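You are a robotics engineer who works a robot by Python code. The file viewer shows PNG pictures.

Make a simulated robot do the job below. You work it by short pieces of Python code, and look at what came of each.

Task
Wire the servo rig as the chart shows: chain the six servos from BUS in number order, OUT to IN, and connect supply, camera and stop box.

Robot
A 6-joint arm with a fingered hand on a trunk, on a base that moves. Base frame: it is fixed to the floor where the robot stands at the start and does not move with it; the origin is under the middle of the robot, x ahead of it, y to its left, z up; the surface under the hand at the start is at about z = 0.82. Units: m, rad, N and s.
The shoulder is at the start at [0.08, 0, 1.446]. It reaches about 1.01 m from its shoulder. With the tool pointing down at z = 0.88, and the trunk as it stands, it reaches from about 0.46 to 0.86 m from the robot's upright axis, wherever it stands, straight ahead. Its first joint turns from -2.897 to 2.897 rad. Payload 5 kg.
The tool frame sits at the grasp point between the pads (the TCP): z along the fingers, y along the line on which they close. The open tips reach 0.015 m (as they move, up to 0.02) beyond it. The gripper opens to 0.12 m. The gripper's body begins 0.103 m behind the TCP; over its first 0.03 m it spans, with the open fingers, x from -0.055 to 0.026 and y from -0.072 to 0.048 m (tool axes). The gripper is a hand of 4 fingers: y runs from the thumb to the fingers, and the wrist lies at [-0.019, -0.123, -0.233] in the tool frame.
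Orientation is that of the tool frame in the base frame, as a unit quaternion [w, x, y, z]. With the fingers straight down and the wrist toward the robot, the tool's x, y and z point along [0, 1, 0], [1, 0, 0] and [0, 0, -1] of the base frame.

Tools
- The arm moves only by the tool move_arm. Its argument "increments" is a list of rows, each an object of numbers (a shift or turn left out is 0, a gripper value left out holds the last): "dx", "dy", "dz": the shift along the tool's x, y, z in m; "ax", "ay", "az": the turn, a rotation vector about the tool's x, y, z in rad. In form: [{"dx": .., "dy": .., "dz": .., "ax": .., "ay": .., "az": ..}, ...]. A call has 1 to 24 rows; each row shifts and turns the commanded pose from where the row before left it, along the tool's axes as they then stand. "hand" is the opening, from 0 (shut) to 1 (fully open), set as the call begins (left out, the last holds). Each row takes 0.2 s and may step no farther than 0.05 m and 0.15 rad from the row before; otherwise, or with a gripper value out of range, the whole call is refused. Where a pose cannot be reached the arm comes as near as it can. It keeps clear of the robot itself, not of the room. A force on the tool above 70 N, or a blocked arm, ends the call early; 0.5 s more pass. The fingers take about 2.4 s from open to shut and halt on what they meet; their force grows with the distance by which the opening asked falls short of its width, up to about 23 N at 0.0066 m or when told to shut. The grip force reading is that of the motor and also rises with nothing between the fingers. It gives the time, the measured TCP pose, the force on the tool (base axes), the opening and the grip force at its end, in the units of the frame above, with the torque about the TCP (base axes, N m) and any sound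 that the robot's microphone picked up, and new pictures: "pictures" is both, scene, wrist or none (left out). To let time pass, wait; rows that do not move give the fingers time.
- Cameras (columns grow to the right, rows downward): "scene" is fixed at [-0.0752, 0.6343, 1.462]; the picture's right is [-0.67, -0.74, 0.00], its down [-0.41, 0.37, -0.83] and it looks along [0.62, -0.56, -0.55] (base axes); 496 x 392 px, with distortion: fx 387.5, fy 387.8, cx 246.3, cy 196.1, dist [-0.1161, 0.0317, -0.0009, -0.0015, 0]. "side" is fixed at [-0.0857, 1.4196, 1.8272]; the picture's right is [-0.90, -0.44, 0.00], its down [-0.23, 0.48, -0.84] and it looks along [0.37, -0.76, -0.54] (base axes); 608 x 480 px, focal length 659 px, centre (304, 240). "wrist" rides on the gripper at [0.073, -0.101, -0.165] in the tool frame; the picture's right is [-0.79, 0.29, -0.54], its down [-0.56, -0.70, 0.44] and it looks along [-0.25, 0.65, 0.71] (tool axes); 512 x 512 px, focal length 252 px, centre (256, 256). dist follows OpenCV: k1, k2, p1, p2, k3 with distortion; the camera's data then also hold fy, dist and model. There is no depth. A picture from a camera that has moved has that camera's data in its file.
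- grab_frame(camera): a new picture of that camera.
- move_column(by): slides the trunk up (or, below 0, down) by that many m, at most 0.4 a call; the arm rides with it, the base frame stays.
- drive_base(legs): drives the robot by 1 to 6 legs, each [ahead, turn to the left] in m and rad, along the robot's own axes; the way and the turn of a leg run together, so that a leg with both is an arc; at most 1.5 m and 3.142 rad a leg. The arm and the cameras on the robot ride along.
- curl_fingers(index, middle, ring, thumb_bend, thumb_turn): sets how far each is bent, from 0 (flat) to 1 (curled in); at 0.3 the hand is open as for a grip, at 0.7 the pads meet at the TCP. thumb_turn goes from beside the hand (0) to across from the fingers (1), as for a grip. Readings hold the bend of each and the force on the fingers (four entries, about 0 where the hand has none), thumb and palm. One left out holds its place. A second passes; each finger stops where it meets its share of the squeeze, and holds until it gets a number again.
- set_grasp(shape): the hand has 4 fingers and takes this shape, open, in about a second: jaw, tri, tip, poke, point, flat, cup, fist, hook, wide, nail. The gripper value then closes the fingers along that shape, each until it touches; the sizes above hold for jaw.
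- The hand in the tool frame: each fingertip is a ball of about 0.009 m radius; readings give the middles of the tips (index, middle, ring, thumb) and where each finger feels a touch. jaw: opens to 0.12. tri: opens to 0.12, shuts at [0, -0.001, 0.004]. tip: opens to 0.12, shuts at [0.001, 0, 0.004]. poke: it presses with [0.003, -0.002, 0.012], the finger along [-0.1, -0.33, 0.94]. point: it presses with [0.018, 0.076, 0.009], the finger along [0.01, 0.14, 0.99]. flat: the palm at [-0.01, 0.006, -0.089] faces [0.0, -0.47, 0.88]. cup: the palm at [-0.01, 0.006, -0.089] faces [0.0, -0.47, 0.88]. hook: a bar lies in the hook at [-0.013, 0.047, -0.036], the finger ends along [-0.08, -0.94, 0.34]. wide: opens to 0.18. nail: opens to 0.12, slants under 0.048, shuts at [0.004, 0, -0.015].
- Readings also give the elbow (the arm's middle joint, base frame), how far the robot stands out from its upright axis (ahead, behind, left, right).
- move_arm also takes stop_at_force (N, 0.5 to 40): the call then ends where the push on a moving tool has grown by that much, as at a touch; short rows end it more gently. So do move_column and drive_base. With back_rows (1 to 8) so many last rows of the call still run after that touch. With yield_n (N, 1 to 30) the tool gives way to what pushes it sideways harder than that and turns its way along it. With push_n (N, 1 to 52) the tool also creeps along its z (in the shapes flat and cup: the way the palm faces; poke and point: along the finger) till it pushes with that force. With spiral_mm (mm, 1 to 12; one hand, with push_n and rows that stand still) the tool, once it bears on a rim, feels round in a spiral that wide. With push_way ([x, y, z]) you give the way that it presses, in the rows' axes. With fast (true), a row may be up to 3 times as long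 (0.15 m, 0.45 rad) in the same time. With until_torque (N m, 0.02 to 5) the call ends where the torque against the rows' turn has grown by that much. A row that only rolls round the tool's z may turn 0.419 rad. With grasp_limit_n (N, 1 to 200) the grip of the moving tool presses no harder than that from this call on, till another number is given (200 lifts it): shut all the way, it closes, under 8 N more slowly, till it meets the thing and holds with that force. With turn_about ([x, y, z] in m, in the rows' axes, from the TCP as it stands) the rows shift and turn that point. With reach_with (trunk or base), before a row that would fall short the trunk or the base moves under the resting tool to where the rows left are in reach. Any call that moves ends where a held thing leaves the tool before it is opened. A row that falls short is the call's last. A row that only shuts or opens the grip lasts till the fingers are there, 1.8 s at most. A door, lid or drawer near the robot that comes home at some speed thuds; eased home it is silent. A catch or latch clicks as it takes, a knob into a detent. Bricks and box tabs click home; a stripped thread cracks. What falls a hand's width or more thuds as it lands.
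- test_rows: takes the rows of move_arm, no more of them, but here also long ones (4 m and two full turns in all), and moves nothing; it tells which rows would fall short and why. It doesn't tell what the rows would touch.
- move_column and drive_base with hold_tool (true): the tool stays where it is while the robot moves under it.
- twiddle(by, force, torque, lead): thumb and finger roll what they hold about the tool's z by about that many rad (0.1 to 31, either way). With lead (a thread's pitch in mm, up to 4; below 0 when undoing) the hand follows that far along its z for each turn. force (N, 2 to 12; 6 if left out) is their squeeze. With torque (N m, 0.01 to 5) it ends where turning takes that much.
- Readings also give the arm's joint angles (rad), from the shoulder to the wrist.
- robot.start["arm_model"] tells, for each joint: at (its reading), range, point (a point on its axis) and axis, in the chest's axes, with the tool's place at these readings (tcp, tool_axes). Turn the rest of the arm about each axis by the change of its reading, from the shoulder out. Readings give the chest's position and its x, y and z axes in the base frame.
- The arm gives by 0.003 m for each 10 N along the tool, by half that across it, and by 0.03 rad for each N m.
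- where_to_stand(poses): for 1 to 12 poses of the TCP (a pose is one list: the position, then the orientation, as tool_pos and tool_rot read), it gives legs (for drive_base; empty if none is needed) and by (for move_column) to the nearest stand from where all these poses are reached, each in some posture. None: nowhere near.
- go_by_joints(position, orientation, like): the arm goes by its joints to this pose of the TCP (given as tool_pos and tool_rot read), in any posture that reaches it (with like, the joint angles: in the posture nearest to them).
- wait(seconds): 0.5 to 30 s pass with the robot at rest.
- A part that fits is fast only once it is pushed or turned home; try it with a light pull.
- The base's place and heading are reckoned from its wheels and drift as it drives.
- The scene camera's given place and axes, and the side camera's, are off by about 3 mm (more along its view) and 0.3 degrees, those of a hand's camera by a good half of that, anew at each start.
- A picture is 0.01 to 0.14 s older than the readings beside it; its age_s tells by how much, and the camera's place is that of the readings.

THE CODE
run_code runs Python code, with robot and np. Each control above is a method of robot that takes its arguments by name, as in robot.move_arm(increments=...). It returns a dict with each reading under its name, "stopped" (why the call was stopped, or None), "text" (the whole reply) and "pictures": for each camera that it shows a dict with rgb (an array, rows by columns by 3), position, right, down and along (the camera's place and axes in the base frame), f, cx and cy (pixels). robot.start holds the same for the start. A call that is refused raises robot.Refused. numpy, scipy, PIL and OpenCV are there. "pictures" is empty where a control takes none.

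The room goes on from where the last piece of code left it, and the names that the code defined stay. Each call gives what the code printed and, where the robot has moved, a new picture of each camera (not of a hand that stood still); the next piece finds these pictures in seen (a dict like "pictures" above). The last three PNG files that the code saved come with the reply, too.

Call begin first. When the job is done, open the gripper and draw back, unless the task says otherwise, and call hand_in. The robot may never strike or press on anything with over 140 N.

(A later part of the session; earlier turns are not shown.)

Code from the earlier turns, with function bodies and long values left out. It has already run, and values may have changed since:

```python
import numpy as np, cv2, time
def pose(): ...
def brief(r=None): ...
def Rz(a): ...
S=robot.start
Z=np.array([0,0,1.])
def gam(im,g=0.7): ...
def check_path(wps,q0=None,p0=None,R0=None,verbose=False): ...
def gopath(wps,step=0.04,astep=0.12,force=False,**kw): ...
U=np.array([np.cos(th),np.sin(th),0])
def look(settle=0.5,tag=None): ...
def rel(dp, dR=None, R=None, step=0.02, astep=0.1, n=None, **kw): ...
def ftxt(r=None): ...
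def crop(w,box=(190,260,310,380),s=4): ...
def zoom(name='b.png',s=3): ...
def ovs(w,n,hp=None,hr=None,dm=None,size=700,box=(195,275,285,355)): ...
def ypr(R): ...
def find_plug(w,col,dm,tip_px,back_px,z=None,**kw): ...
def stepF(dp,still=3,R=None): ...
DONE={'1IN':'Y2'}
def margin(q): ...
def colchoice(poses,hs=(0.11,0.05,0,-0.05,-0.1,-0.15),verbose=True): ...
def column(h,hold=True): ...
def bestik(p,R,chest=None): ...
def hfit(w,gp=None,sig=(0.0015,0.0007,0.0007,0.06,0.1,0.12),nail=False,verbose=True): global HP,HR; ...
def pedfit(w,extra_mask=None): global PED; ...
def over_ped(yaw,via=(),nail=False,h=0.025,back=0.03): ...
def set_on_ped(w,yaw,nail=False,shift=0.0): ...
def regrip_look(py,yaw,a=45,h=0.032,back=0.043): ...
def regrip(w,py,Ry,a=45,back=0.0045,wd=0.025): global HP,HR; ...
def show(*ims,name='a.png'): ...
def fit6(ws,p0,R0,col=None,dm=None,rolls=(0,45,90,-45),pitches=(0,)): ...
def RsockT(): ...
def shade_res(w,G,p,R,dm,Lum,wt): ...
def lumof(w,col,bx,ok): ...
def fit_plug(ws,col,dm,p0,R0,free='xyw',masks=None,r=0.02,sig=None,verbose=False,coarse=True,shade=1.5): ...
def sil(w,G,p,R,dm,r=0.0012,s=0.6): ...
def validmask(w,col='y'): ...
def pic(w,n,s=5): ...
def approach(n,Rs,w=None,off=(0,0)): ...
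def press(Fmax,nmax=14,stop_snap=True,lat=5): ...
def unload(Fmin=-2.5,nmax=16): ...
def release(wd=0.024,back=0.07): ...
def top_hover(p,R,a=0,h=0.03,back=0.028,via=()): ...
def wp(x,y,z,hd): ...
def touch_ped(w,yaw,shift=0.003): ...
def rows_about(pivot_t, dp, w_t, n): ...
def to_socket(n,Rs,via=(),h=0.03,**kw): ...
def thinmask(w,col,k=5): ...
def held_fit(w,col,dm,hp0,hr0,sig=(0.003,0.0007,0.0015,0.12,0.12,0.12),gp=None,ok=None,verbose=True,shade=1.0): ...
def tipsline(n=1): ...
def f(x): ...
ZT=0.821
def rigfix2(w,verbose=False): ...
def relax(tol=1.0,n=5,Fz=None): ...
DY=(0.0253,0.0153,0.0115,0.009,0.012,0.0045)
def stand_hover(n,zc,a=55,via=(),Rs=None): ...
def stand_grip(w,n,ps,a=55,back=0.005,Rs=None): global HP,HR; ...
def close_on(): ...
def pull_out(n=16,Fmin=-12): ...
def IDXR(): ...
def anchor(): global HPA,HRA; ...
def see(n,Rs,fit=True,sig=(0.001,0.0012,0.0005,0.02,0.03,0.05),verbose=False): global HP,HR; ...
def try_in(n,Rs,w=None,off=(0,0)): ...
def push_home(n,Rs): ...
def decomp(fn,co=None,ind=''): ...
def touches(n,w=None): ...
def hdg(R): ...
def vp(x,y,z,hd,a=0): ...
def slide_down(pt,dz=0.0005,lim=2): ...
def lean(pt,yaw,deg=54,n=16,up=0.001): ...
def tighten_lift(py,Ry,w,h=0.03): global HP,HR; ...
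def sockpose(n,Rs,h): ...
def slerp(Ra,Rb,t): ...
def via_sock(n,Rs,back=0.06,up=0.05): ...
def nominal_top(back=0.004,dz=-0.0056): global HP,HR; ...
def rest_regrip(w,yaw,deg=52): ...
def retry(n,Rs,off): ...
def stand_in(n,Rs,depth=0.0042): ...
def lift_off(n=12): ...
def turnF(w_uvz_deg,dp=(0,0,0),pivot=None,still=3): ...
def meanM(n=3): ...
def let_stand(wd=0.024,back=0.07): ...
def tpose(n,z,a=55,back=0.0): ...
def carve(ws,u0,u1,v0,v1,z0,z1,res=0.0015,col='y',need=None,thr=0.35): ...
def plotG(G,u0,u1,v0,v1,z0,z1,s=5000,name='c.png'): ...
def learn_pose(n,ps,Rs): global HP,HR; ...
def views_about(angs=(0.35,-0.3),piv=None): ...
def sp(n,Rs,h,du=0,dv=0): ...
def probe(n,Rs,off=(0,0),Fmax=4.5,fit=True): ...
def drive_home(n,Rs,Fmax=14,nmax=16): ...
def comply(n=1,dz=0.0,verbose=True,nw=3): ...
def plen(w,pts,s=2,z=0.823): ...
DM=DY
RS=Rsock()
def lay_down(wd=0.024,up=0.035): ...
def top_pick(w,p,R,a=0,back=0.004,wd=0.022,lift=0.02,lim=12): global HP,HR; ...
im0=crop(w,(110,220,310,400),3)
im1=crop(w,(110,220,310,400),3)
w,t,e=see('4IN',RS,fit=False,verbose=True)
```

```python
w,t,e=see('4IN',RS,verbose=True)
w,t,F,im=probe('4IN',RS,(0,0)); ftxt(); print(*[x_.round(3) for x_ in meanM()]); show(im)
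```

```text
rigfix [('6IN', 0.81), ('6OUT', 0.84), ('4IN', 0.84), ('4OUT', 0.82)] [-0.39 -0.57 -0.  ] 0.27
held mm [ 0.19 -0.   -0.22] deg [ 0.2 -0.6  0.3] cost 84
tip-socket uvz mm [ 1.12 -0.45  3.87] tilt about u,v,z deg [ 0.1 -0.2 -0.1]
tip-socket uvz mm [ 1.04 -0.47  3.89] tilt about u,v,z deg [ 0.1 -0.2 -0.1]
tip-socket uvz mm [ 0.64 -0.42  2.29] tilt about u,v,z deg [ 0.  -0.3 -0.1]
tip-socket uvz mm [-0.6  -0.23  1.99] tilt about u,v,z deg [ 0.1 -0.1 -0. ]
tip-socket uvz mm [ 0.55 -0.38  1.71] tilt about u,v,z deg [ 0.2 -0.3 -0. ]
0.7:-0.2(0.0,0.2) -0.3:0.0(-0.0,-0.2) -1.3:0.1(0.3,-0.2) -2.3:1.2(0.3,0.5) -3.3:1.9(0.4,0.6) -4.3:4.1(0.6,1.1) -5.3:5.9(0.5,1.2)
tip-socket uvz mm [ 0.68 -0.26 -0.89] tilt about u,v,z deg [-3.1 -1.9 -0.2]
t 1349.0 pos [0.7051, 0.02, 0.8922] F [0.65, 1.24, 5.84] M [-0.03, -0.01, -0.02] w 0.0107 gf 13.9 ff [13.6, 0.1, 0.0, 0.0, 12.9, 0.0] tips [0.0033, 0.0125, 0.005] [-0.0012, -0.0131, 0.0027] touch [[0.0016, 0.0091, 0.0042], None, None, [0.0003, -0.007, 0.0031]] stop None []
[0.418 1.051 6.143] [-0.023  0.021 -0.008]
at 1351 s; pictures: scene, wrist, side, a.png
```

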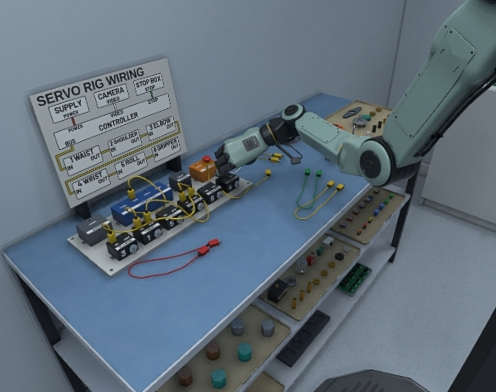

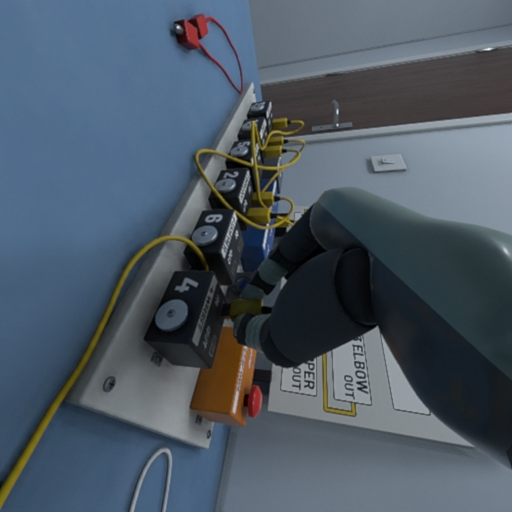

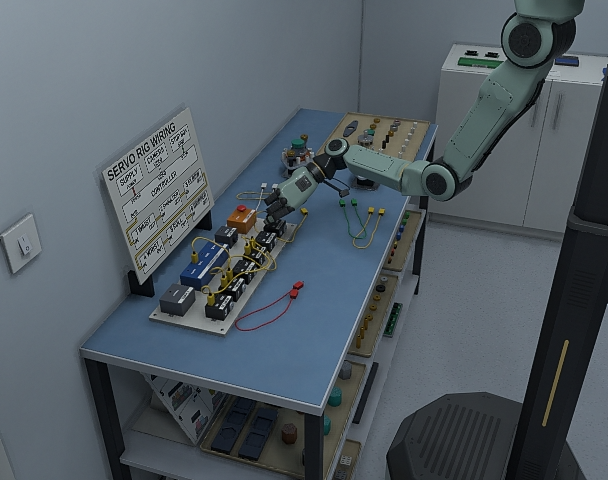

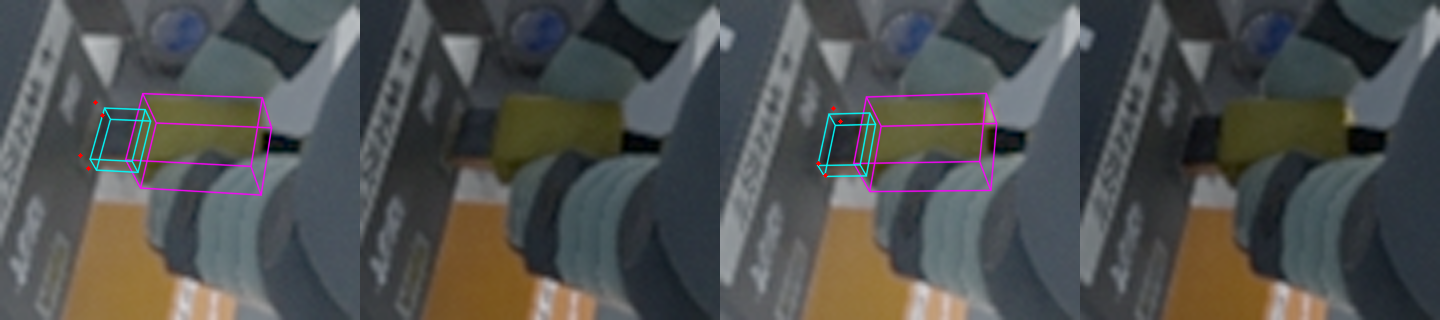

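```python
lift_off(); w,t,e=see('4IN',RS)
w,t,F,im=probe('4IN',RS,(0.0014,0.0007)); ftxt(); print(*[x_.round(3) for x_ in meanM()]); show(im)
```

```text
tip-socket uvz mm [-0.55  1.35  0.75] tilt about u,v,z deg [ 1.7  1.1 -0.1]
tip-socket uvz mm [-0.55  1.37  0.77] tilt about u,v,z deg [ 1.7  1.1 -0.1]
tip-socket uvz mm [1.46 0.32 2.78] tilt about u,v,z deg [1.6 1.2 0. ]
1.8:-0.4(0.2,0.3) 0.8:-0.2(-0.3,-0.5) -0.2:-0.6(0.0,0.1) -1.2:0.0(-0.2,-0.3) -2.2:0.6(-0.5,0.4) -3.2:1.6(-0.0,-0.2) -4.2:2.5(0.2,-0.2) -5.2:3.7(0.1,0.3) -6.2:4.7(0.3,-0.0)
tip-socket uvz mm [ 1.12  0.61 -2.28] tilt about u,v,z deg [-0.6 -0.  -0.3]
t 1364.9 pos [0.7071, 0.0205, 0.8906] F [-0.09, 0.32, 4.49] M [0.01, -0.01, -0.01] w 0.0106 gf 13.9 ff [12.8, 0.1, 0.0, 0.0, 12.7, 0.1] tips [0.0033, 0.0125, 0.005] [0.0, -0.0134, 0.0032] touch [[0.0032, 0.0079, 0.0054], None, None, [0.0007, -0.0071, 0.0036]] stop None []
[0.111 0.127 4.46 ] [-0.017  0.007  0.01 ]
at 1366 s; pictures: scene, wrist, side, a.png
```

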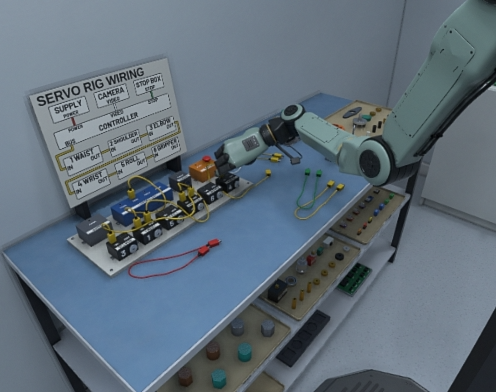

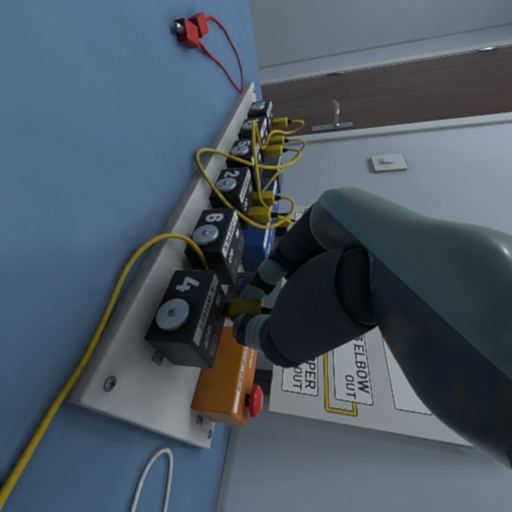

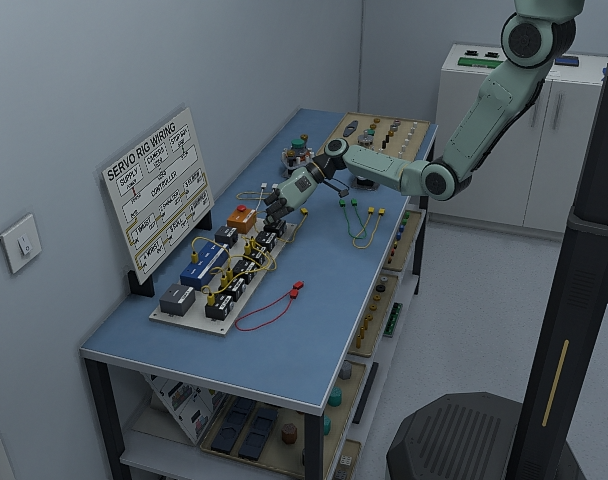

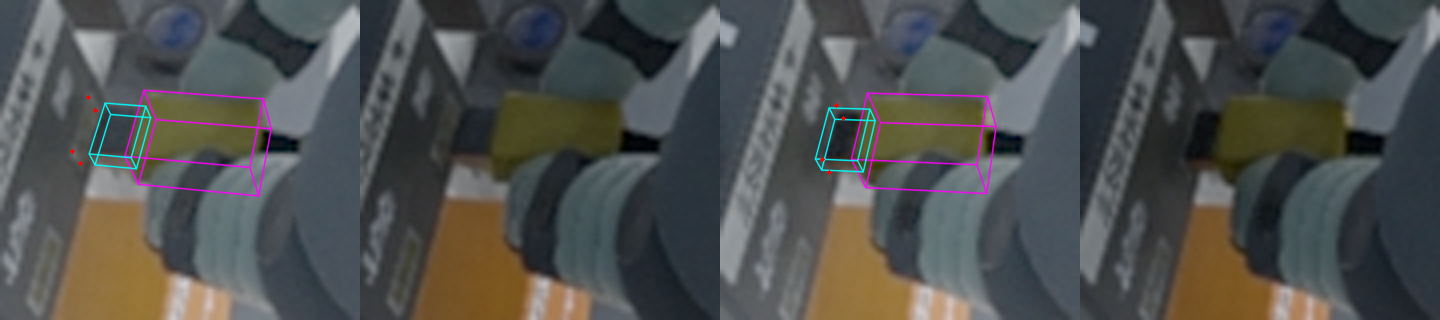

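```python
ok_,im=drive_home('4IN',RS,Fmax=13); ftxt(); print(ok_)
if ok_:
    DONE['4IN']='Y5'; release(); r=rel(-U*0.03+Z*0.04,step=0.01,stop_at_force=3); ftxt()
w=look(); show(im,cv2.resize(gam(w['rgb']),None,fx=1.2,fy=1.2)); zoom()
```

```text
F [-0.   0.8  8.5] M [-0.016  0.014  0.02 ] turn [-0.   0.   0.7] -> [0.  0.5 8.6] []
F [-0.1  0.2  8.9] M [ 0.     0.027 -0.011] turn [ 0.   0.2 -0. ] -> [-0.5  0.2  7. ] ['heard: snap']
drive 5.3/89.6 6.2/90.2 6.8/90.0 7.4/88.5 8.3/88.2 8.6/88.0 7.0/85.2 SNAP
press 7.1/84.8 7.8/83.9 10.6/83.4 11.3/84.6 F [-1.5  1.1 11.3]
tip-socket uvz mm [ 1.63 -0.32 -9.56] tilt about u,v,z deg [-0.4 -0.1  0.2]
pull 9.8/84.7 9.6/84.8 6.6/85.0 6.0/85.0 4.4/85.0 1.9/85.4 -1.5/85.2 -2.7/85.5 F [-1.2 -0.9 -2.7]
t 1387.6 pos [0.7069, 0.0208, 0.8855] F [-1.05, -1.04, -2.67] M [-0.02, 0.0, 0.0] w 0.0118 gf 13.9 ff [13.2, 0.1, 0.0, 0.0, 13.7, 0.1] tips [0.0041, 0.0119, 0.0042] [0.0008, -0.0135, 0.0032] touch [[0.0026, 0.0076, 0.0042], None, None, [0.0021, -0.0084, 0.0027]] stop None []
True
t 1396.2 pos [0.6281, 0.005, 0.9813] F [0.3, -0.2, -1.0] M [-0.01, 0.01, 0.03] w 0.0264 gf 0.0 ff [0.1, 0.0, 0.0, 0.1, 0.0, 0.0] tips [0.0026, 0.0207, 0.0043] [0.0002, -0.0221, 0.003] touch None stop None []
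at 1397 s; pictures: scene, wrist, side, a.png, b.png
```

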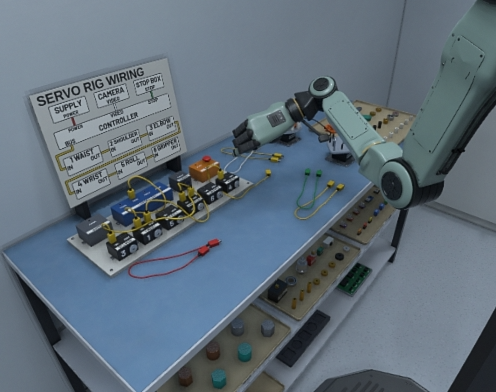

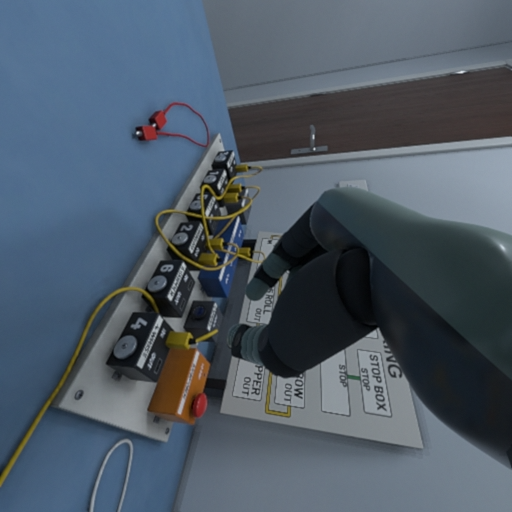

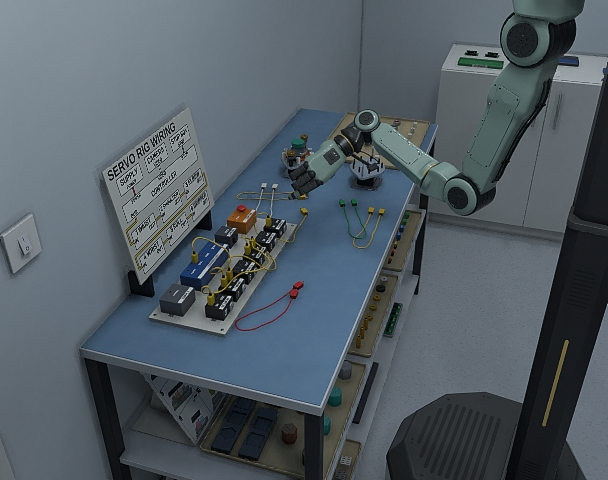

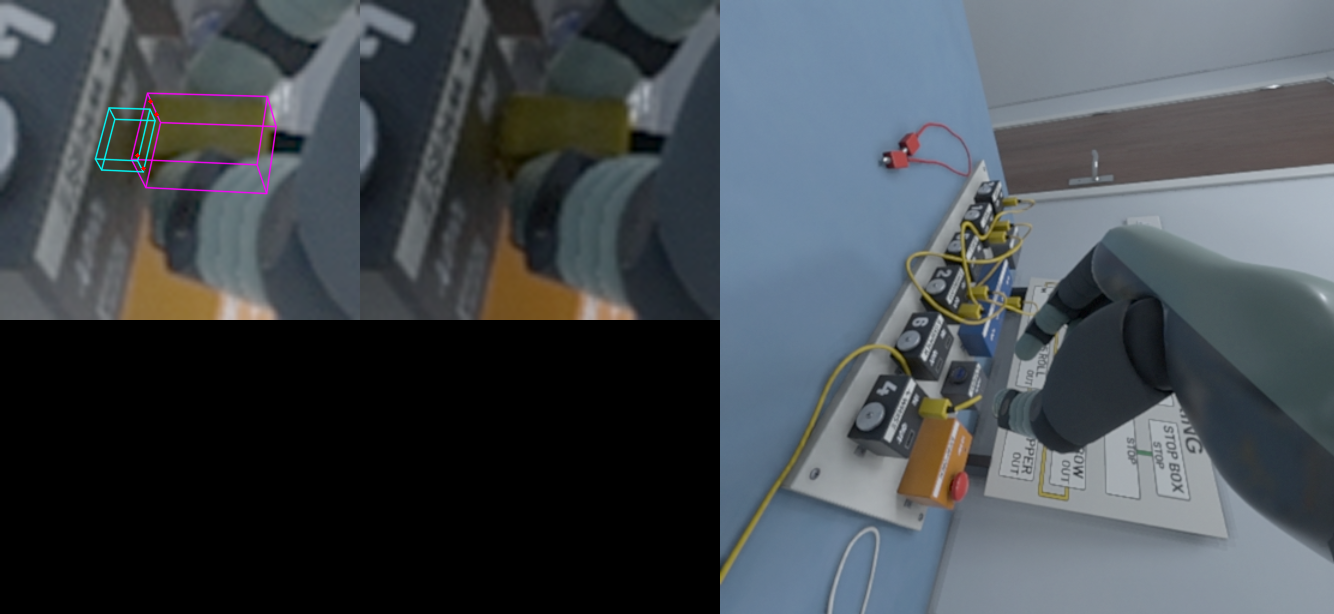

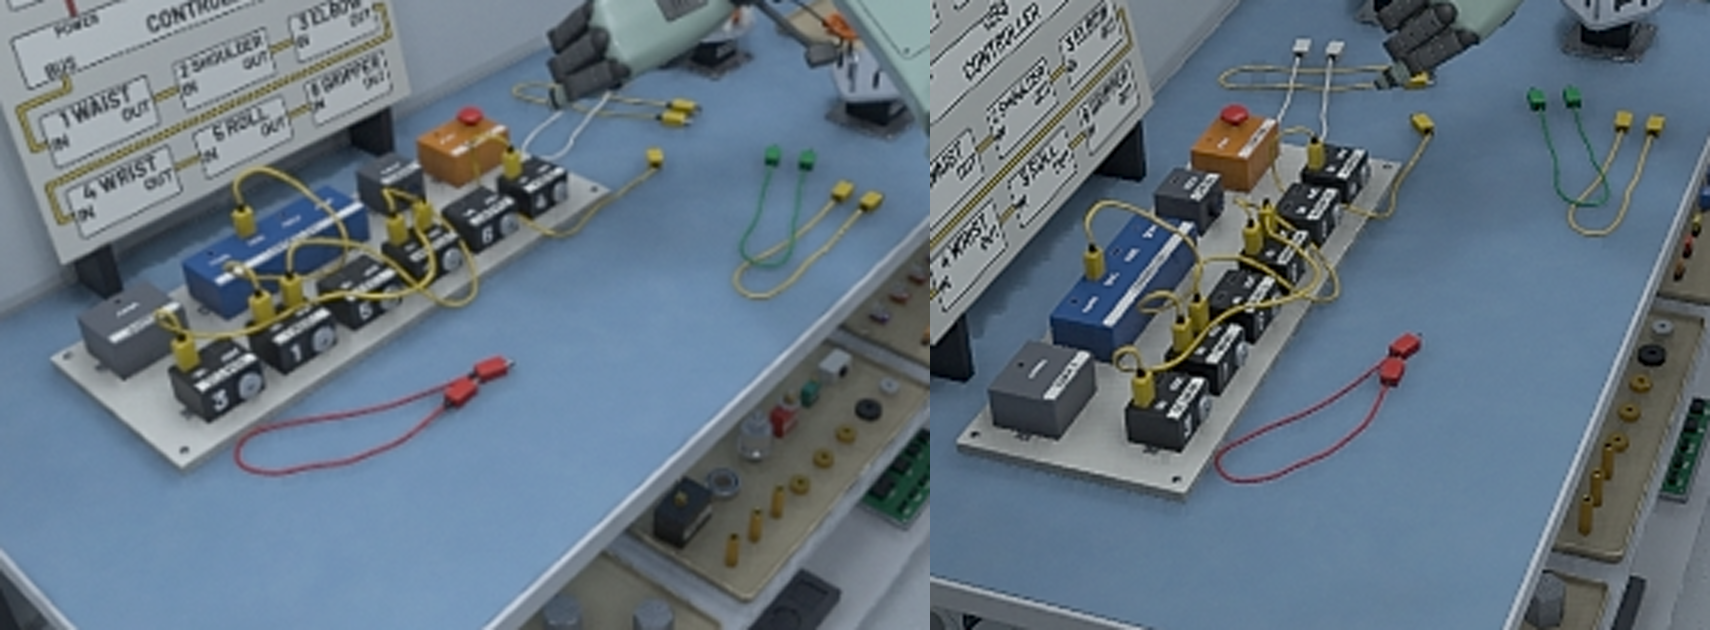

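```python
gopath([vp(0.62,-0.05,0.96,130,-10),vp(0.62,-0.16,0.92,60,0)])
w=look(); show(cv2.resize(gam(w['rgb']),None,fx=2,fy=2,interpolation=cv2.INTER_CUBIC))
```

```text
at 1402 s; pictures: scene, wrist, side, a.png
```

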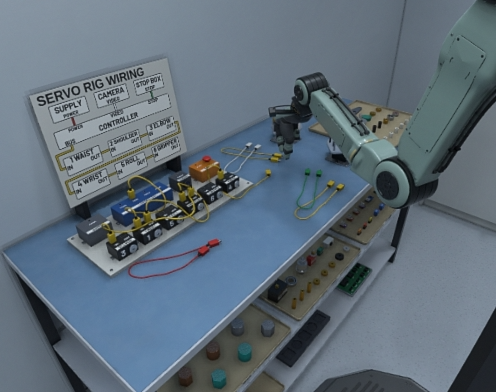

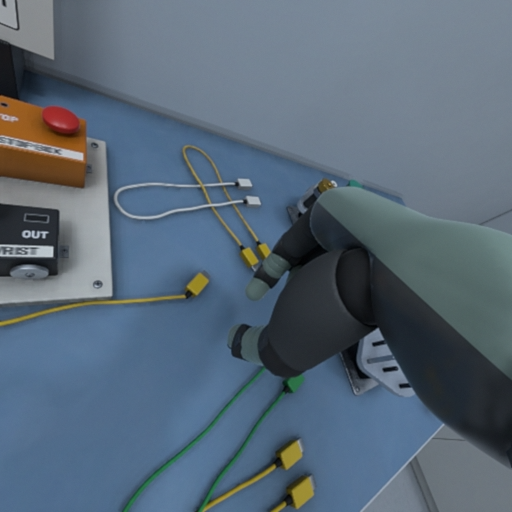

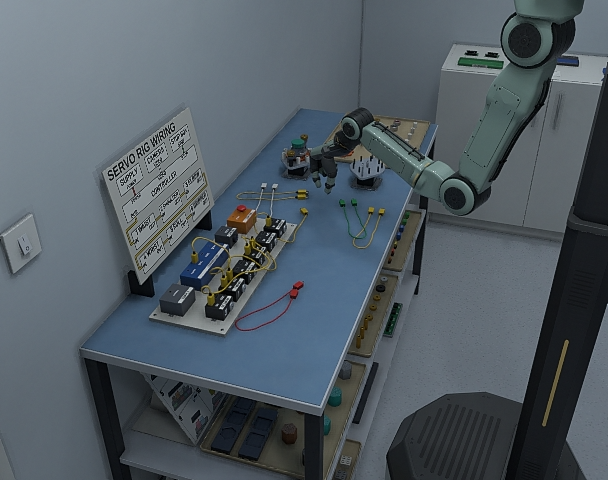

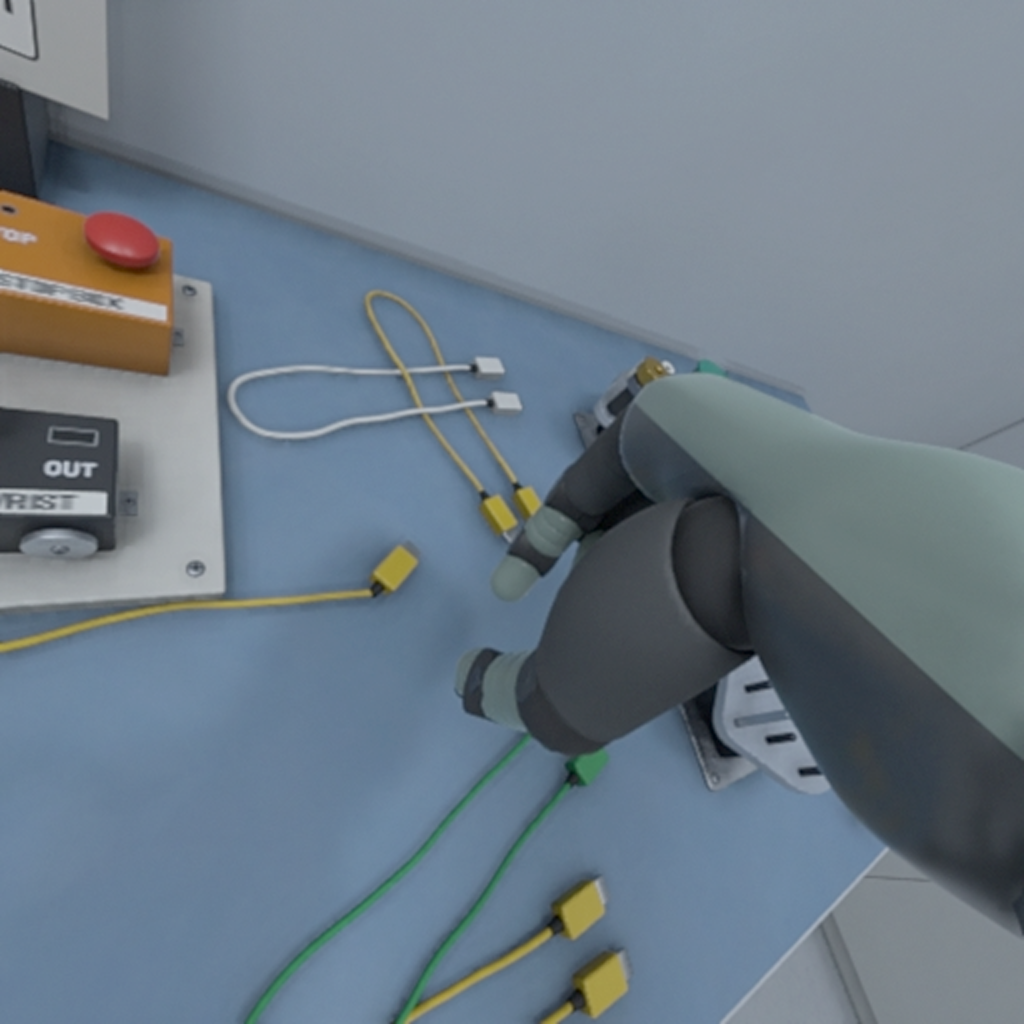

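```python
p0,R0,c=find_plug(w,'y',DY,(207,272),(190,291)); print(p0,ypr(R0),c)
hd=ypr(R0)[0]
h=colchoice([vp(p0[0],p0[1],0.831,hd),vp(p0[0]-0.02,p0[1]+0.015,0.86,hd),vp(0.6,-0.08,0.85,20)],hs=(0.08,0.05,0.02,0,-0.03,-0.06))
```

```text
[ 0.681  -0.1547  0.8267] [-40.6876  -0.       0.    ] 11.481972494924815
0.08 [-1.49 -0.7   0.48]
0.05 [-1.1  -0.33  0.47]
0.02 [-0.73  0.13  0.47]
0 [-0.5   0.19  0.44]
-0.03 [-0.17  0.09  0.37]
-0.06 [0.19 0.   0.3 ]
at 1402 s; pictures: none, as the robot has not moved
```

```python
gopath([vp(0.64,-0.14,0.88,10,0)]); column(-0.052)
w,p1,R1,im=top_hover(p0,R0,h=0.026,back=0.022,via=[vp(0.655,-0.14,0.865,-20)])
show(im,cv2.resize(gam(w['rgb']),None,fx=1.2,fy=1.2)); brief(); print(check_path([vp(p1[0],p1[1],0.83,ypr(R1)[0])]))
```

```text
plug [ 0.6831 -0.1557  0.8267] [-39.7  -0.    0. ] moved 2.4 cost 31
t 1408.8 pos [0.6625, -0.142, 0.857] F [0.2, -0.4, 0.1] M [-0.01, 0.01, 0.01] w 0.0264 gf 0.1 ff [0.0, 0.0, 0.0, 0.0, 0.0, 0.0] q [0.054, 0.759, 0.0, 0.824, -0.543, -1.957, 2.112] stop None
(9.003058031359333e-10, np.float64(0.322396389385203), np.float64(1.0111142177256314), array([ 0.0719,  0.8877,  0.    ,  0.5016, -0.5231, -1.7725,  2.1867]))
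at 1409 s; pictures: scene, wrist, side, a.png
```

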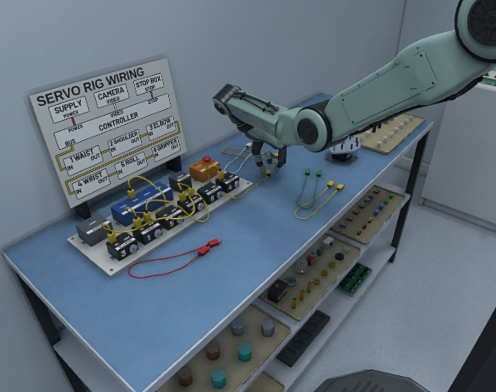

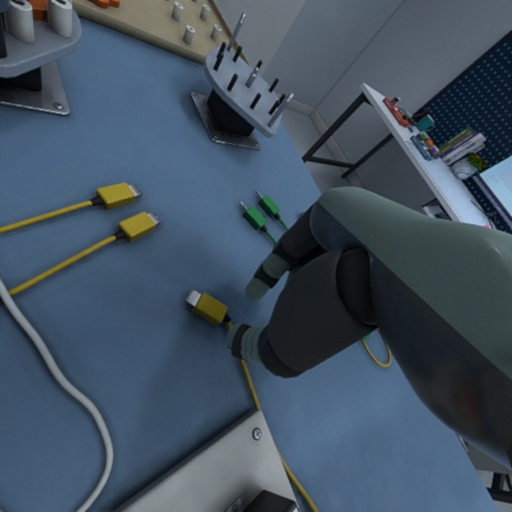

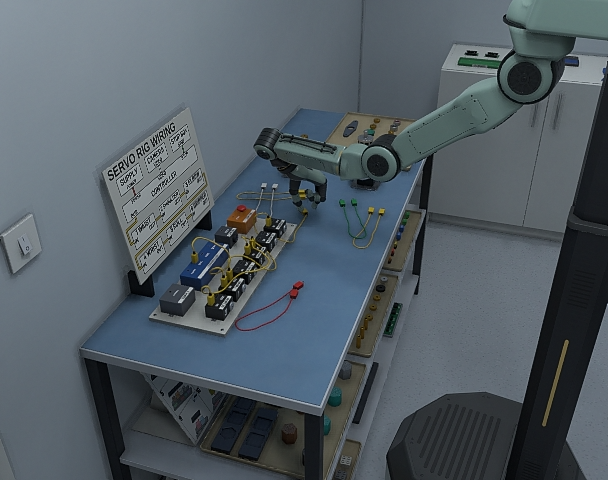

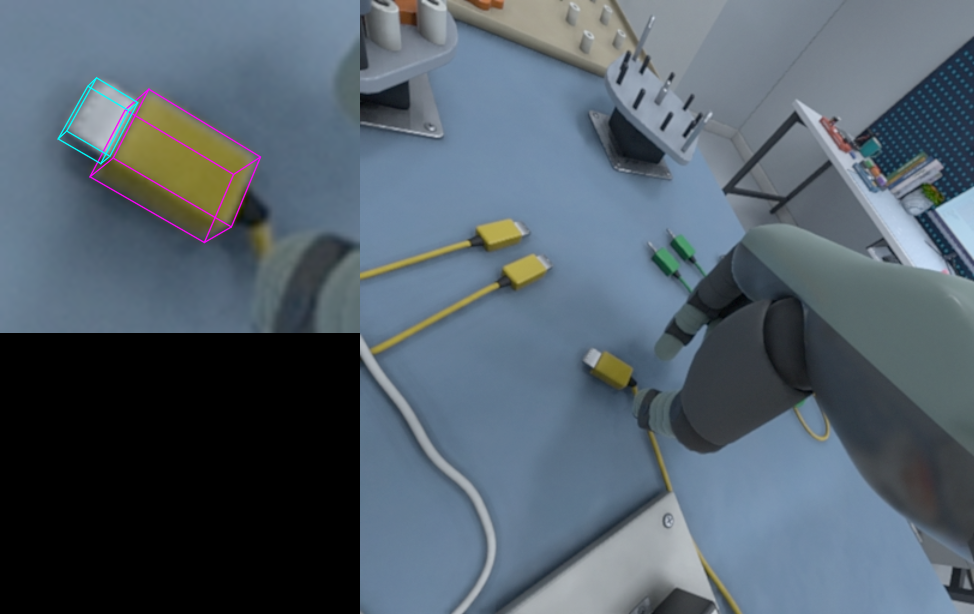

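```python
hd=ypr(R1)[0]
gopath([vp(0.655,-0.14,0.87,-15),vp(0.65,-0.15,0.90,60)]); column(0.0)
w,p2,R2,im=top_hover(p1,R1@Rz(np.pi),via=[vp(0.69,-0.17,0.88,130)])
w,im2=top_pick(w,p2,R2,back=0.0)
assert S['gripper_width']>0.005
gopath([wp(0.65,-0.165,0.846,95),wp(0.615,-0.14,0.845,40),wp(0.585,-0.085,0.843,0),wp(0.565,-0.03,0.842,-25)],step=0.015,astep=0.08,stop_at_force=3)
c,Rp=lay_down(up=0.06); print(c,ypr(Rp))
p0=np.array([c[0],c[1],ZT+0.00575]); R0=Rz(np.radians(ypr(Rp)[0]+180))
w,p1,R1,im3=top_hover(p0,R0,via=[vp(0.56,-0.03,0.91,30),vp(0.56,-0.03,0.91,90),vp(0.57,-0.04,0.90,140)])
show(im2,im3,cv2.resize(gam(w['rgb']),None,fx=1.1,fy=1.1)); brief()
```

```text
plug [ 0.6816 -0.1568  0.8267] [139.8  -0.    0. ] moved 1.9 cost 30
refit moved 1.7 cost 94
plug centre from pinch [-0.4 -1.1 -5.5] pinch height 11.2 ff [1.0, 0.0, 0.0, 0.0, 0.0, 0.0]
t 1430.2 pos [0.6814, -0.1571, 0.8533] F [0.28, -0.04, -0.29] M [0.03, -0.01, 0.01] w 0.0112 gf 11.6 ff [11.3, 0.0, 0.0, 0.1, 11.2, 0.1] tips [0.0018, 0.0142, 0.0049] [0.0006, -0.0159, 0.0029] touch [[0.0013, 0.0059, 0.0047], None, None, [0.0007, -0.0093, 0.004]] stop None []
held mm [ 0.69  1.08 -0.07] deg [-1.8  1.1 -1.2] cost 68
[ 0.5647 -0.0294  0.8265] [-24.6155  -0.1212  -0.1607]
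plug [ 0.5585 -0.0351  0.8267] [131.5  -0.    0. ] moved 8.4 cost 39
t 1453.7 pos [0.5923, -0.0403, 0.8606] F [1.3, -0.5, -0.6] M [0.01, 0.02, -0.02] w 0.024 gf 0.0 ff [0.0, 0.0, 0.0, 0.1, 0.1, 0.1] q [0.325, 0.316, 0.0, 1.436, 0.646, -1.651, -1.377] stop None
at 1454 s; pictures: scene, wrist, side, a.png
```

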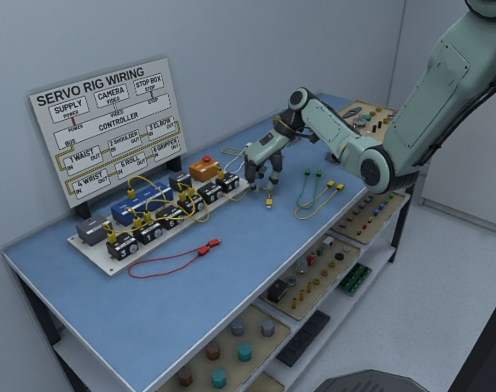

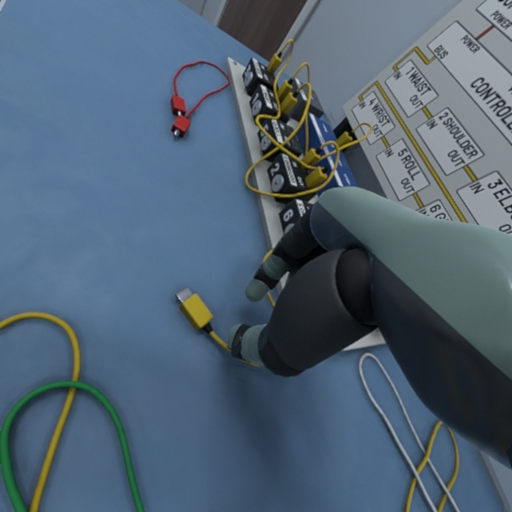

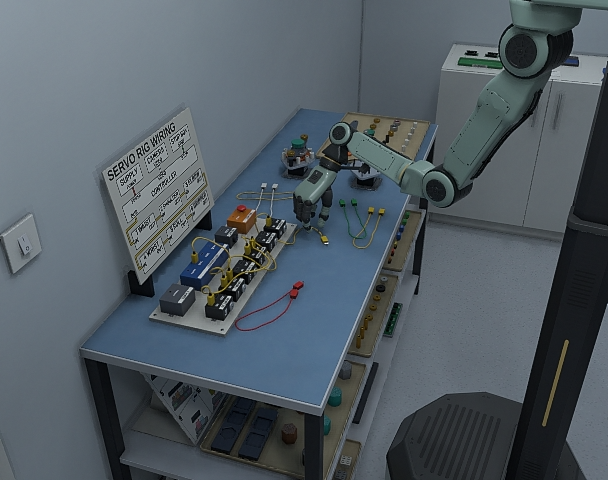

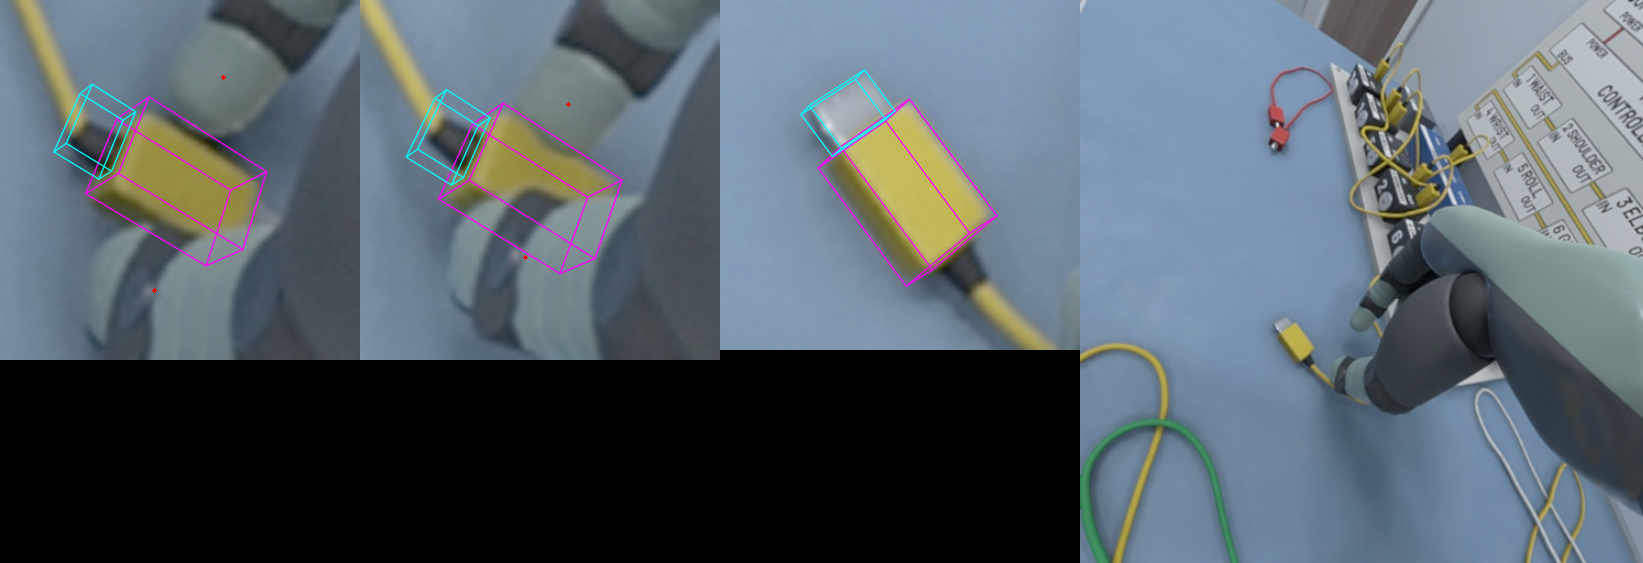

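```python
w,im=top_pick(w,p1,R1)
assert S['gripper_width']>0.005
yaw=np.radians(86)
gopath([wp(0.535,0.02,0.848,115),wp(0.522,0.09,0.85,95)],step=0.015,astep=0.08,stop_at_force=3)
w,im1=over_ped(yaw,h=0.02)
w,im2=rest_regrip(w,yaw); show(np.vstack([im,im2[:,360:]])); zoom()
```

```text
refit moved 0.7 cost 49
plug centre from pinch [ 2.5 -1.1 -5.1] pinch height 10.9 ff [0.7, 0.0, 0.0, 0.0, 0.0, 0.0]
t 1465.8 pos [0.5609, -0.0365, 0.8533] F [-0.03, 0.25, -0.39] M [0.02, -0.01, 0.01] w 0.0123 gf 11.7 ff [11.4, 0.1, 0.1, 0.1, 11.5, 0.0] tips [0.0023, 0.0153, 0.0052] [-0.0001, -0.0155, 0.0028] touch [[0.0023, 0.0082, 0.0051], None, None, [0.0007, -0.0076, 0.0024]] stop None []
held mm [-0.24  0.35 -0.13] deg [-0.5  1.2  2.4] cost 41
held mm [ 0.22  0.23 -0.28] deg [-1.5 -1.  -1.3] cost 74
ped [0.528  0.1946 0.8268] -103.5 moved 0.7 mm cost 27
set down at [ 0.3 -1.  -0.1] [11.2, 0.0, 0.0, 0.0, 11.2, 0.0]
slide 0.6/4.7 2.2/4.6 1.7/2.9 0.6/2.4 1.2/1.2 pinch over centre -0.8 [1.2, 0.0, 0.1, 0.0, 1.4, 0.1]
t 1488.5 pos [0.5272, 0.1914, 0.8413] F [-0.04, 0.27, 0.29] M [0.05, -0.03, -0.02] w 0.0128 gf 2.4 ff [1.3, 0.0, 0.0, 0.0, 1.2, 0.1] tips [0.002, 0.0138, 0.0052] [0.0, -0.0154, 0.0025] touch [[0.0013, 0.0076, 0.0042], None, None, [0.0005, -0.0081, 0.0021]] stop None []
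on rest [0.5285 0.1988 0.8388] [ 90.3 -17.1  -0. ] cost 22
centre from pinch [ 4.  -1.5 -2.3]
held mm [ 0.26 -1.54  1.07] deg [-3.7  0.7  1.1] cost 81
a_rel 35.7 gf 14.3
t 1491.5 pos [0.5276, 0.1902, 0.8704] F [0.13, -0.05, 0.18] M [0.0, 0.02, 0.0] w 0.01 gf 14.3 ff [12.4, 0.0, 0.0, 0.0, 12.4, 0.0] tips [0.0033, 0.0128, 0.0039] [0.0006, -0.0129, 0.0032] touch [[0.0022, 0.0077, 0.0044], None, None, [0.0012, -0.0085, 0.0029]] stop None []
at 1492 s; pictures: scene, wrist, side, a.png, b.png
```

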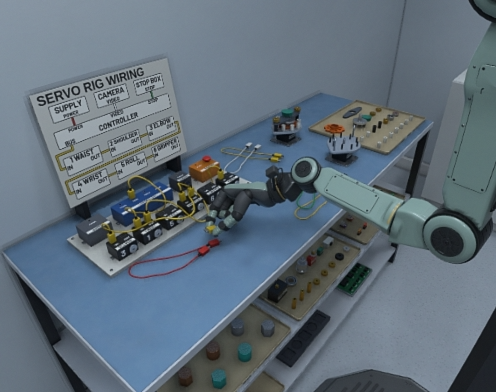

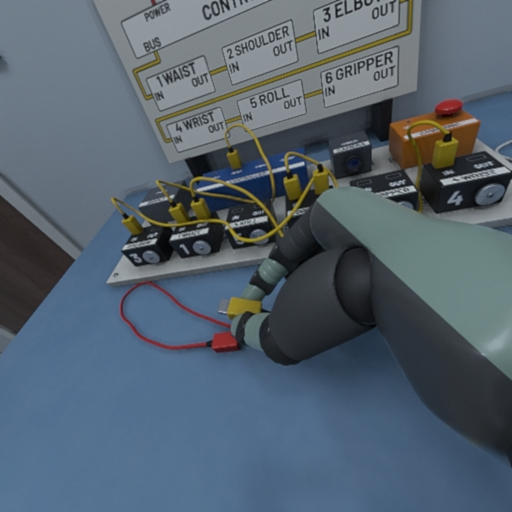

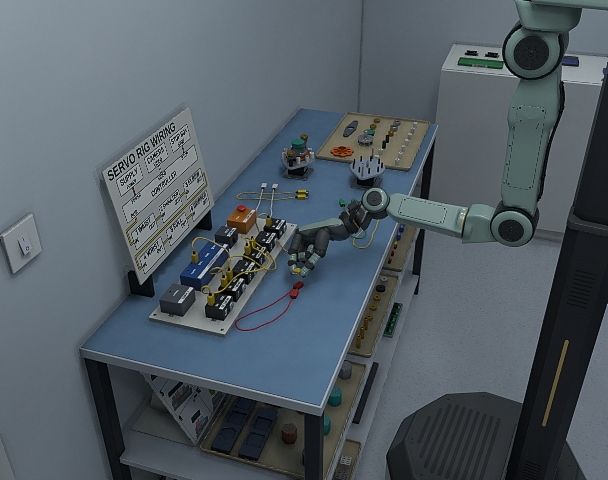

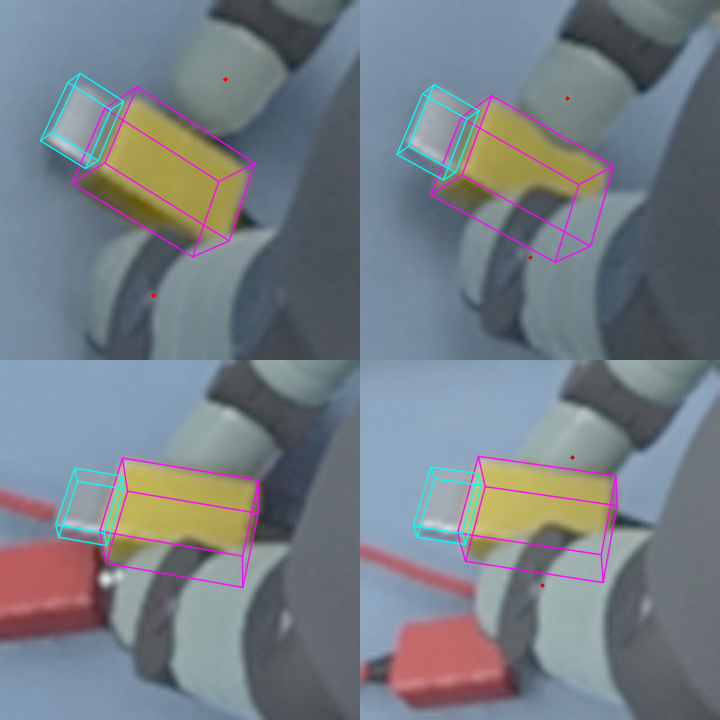

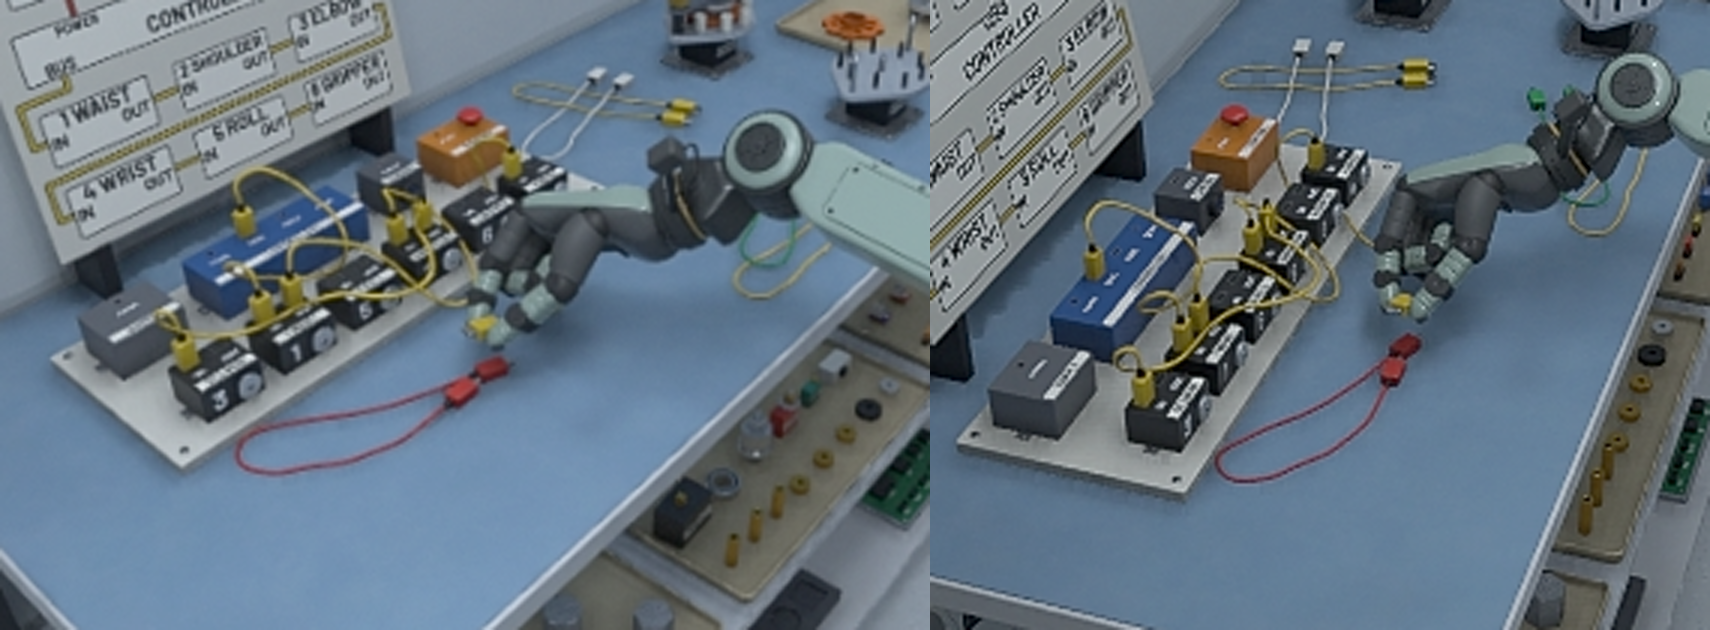

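```python
print(colchoice([sockpose('6IN',RS,0.03),sockpose('6IN',RS,-0.009)],hs=(0.05,0,-0.05)))
p,R=pose(); e1=sp('6IN',RS,0.04,-0.11,0.02)
gopath([((p+e1[0])/2+Z*0.005,slerp(R,e1[1],0.5)),e1,sp('6IN',RS,0.03,-0.06,-0.005)],step=0.02,astep=0.08,stop_at_force=3)
w=look(); im0=cv2.resize(gam(w['rgb']),None,fx=1.2,fy=1.2)
w=to_socket('6IN',RS,[],h=0.022)
show(im0,cv2.resize(gam(w['rgb']),None,fx=1.2,fy=1.2),ovs(w,'6IN',dm=DM,size=450))
```

```text
0.05 [0.44 0.46]
0 [0.44 0.44]
-0.05 [0.45 0.44]
0.05
rigfix [('6IN', 0.75), ('4OUT', 0.93)] [ 0.02 -0.08 -0.64] 0.11
held mm [ 0.36 -0.25  0.14] deg [ 0.7 -1.6 -2.9] cost 91
tip-socket uvz mm [ 0.12  1.14 11.5 ] tilt about u,v,z deg [ 2.8  1.5 -0.6]
at 1504 s; pictures: scene, wrist, side, a.png
```

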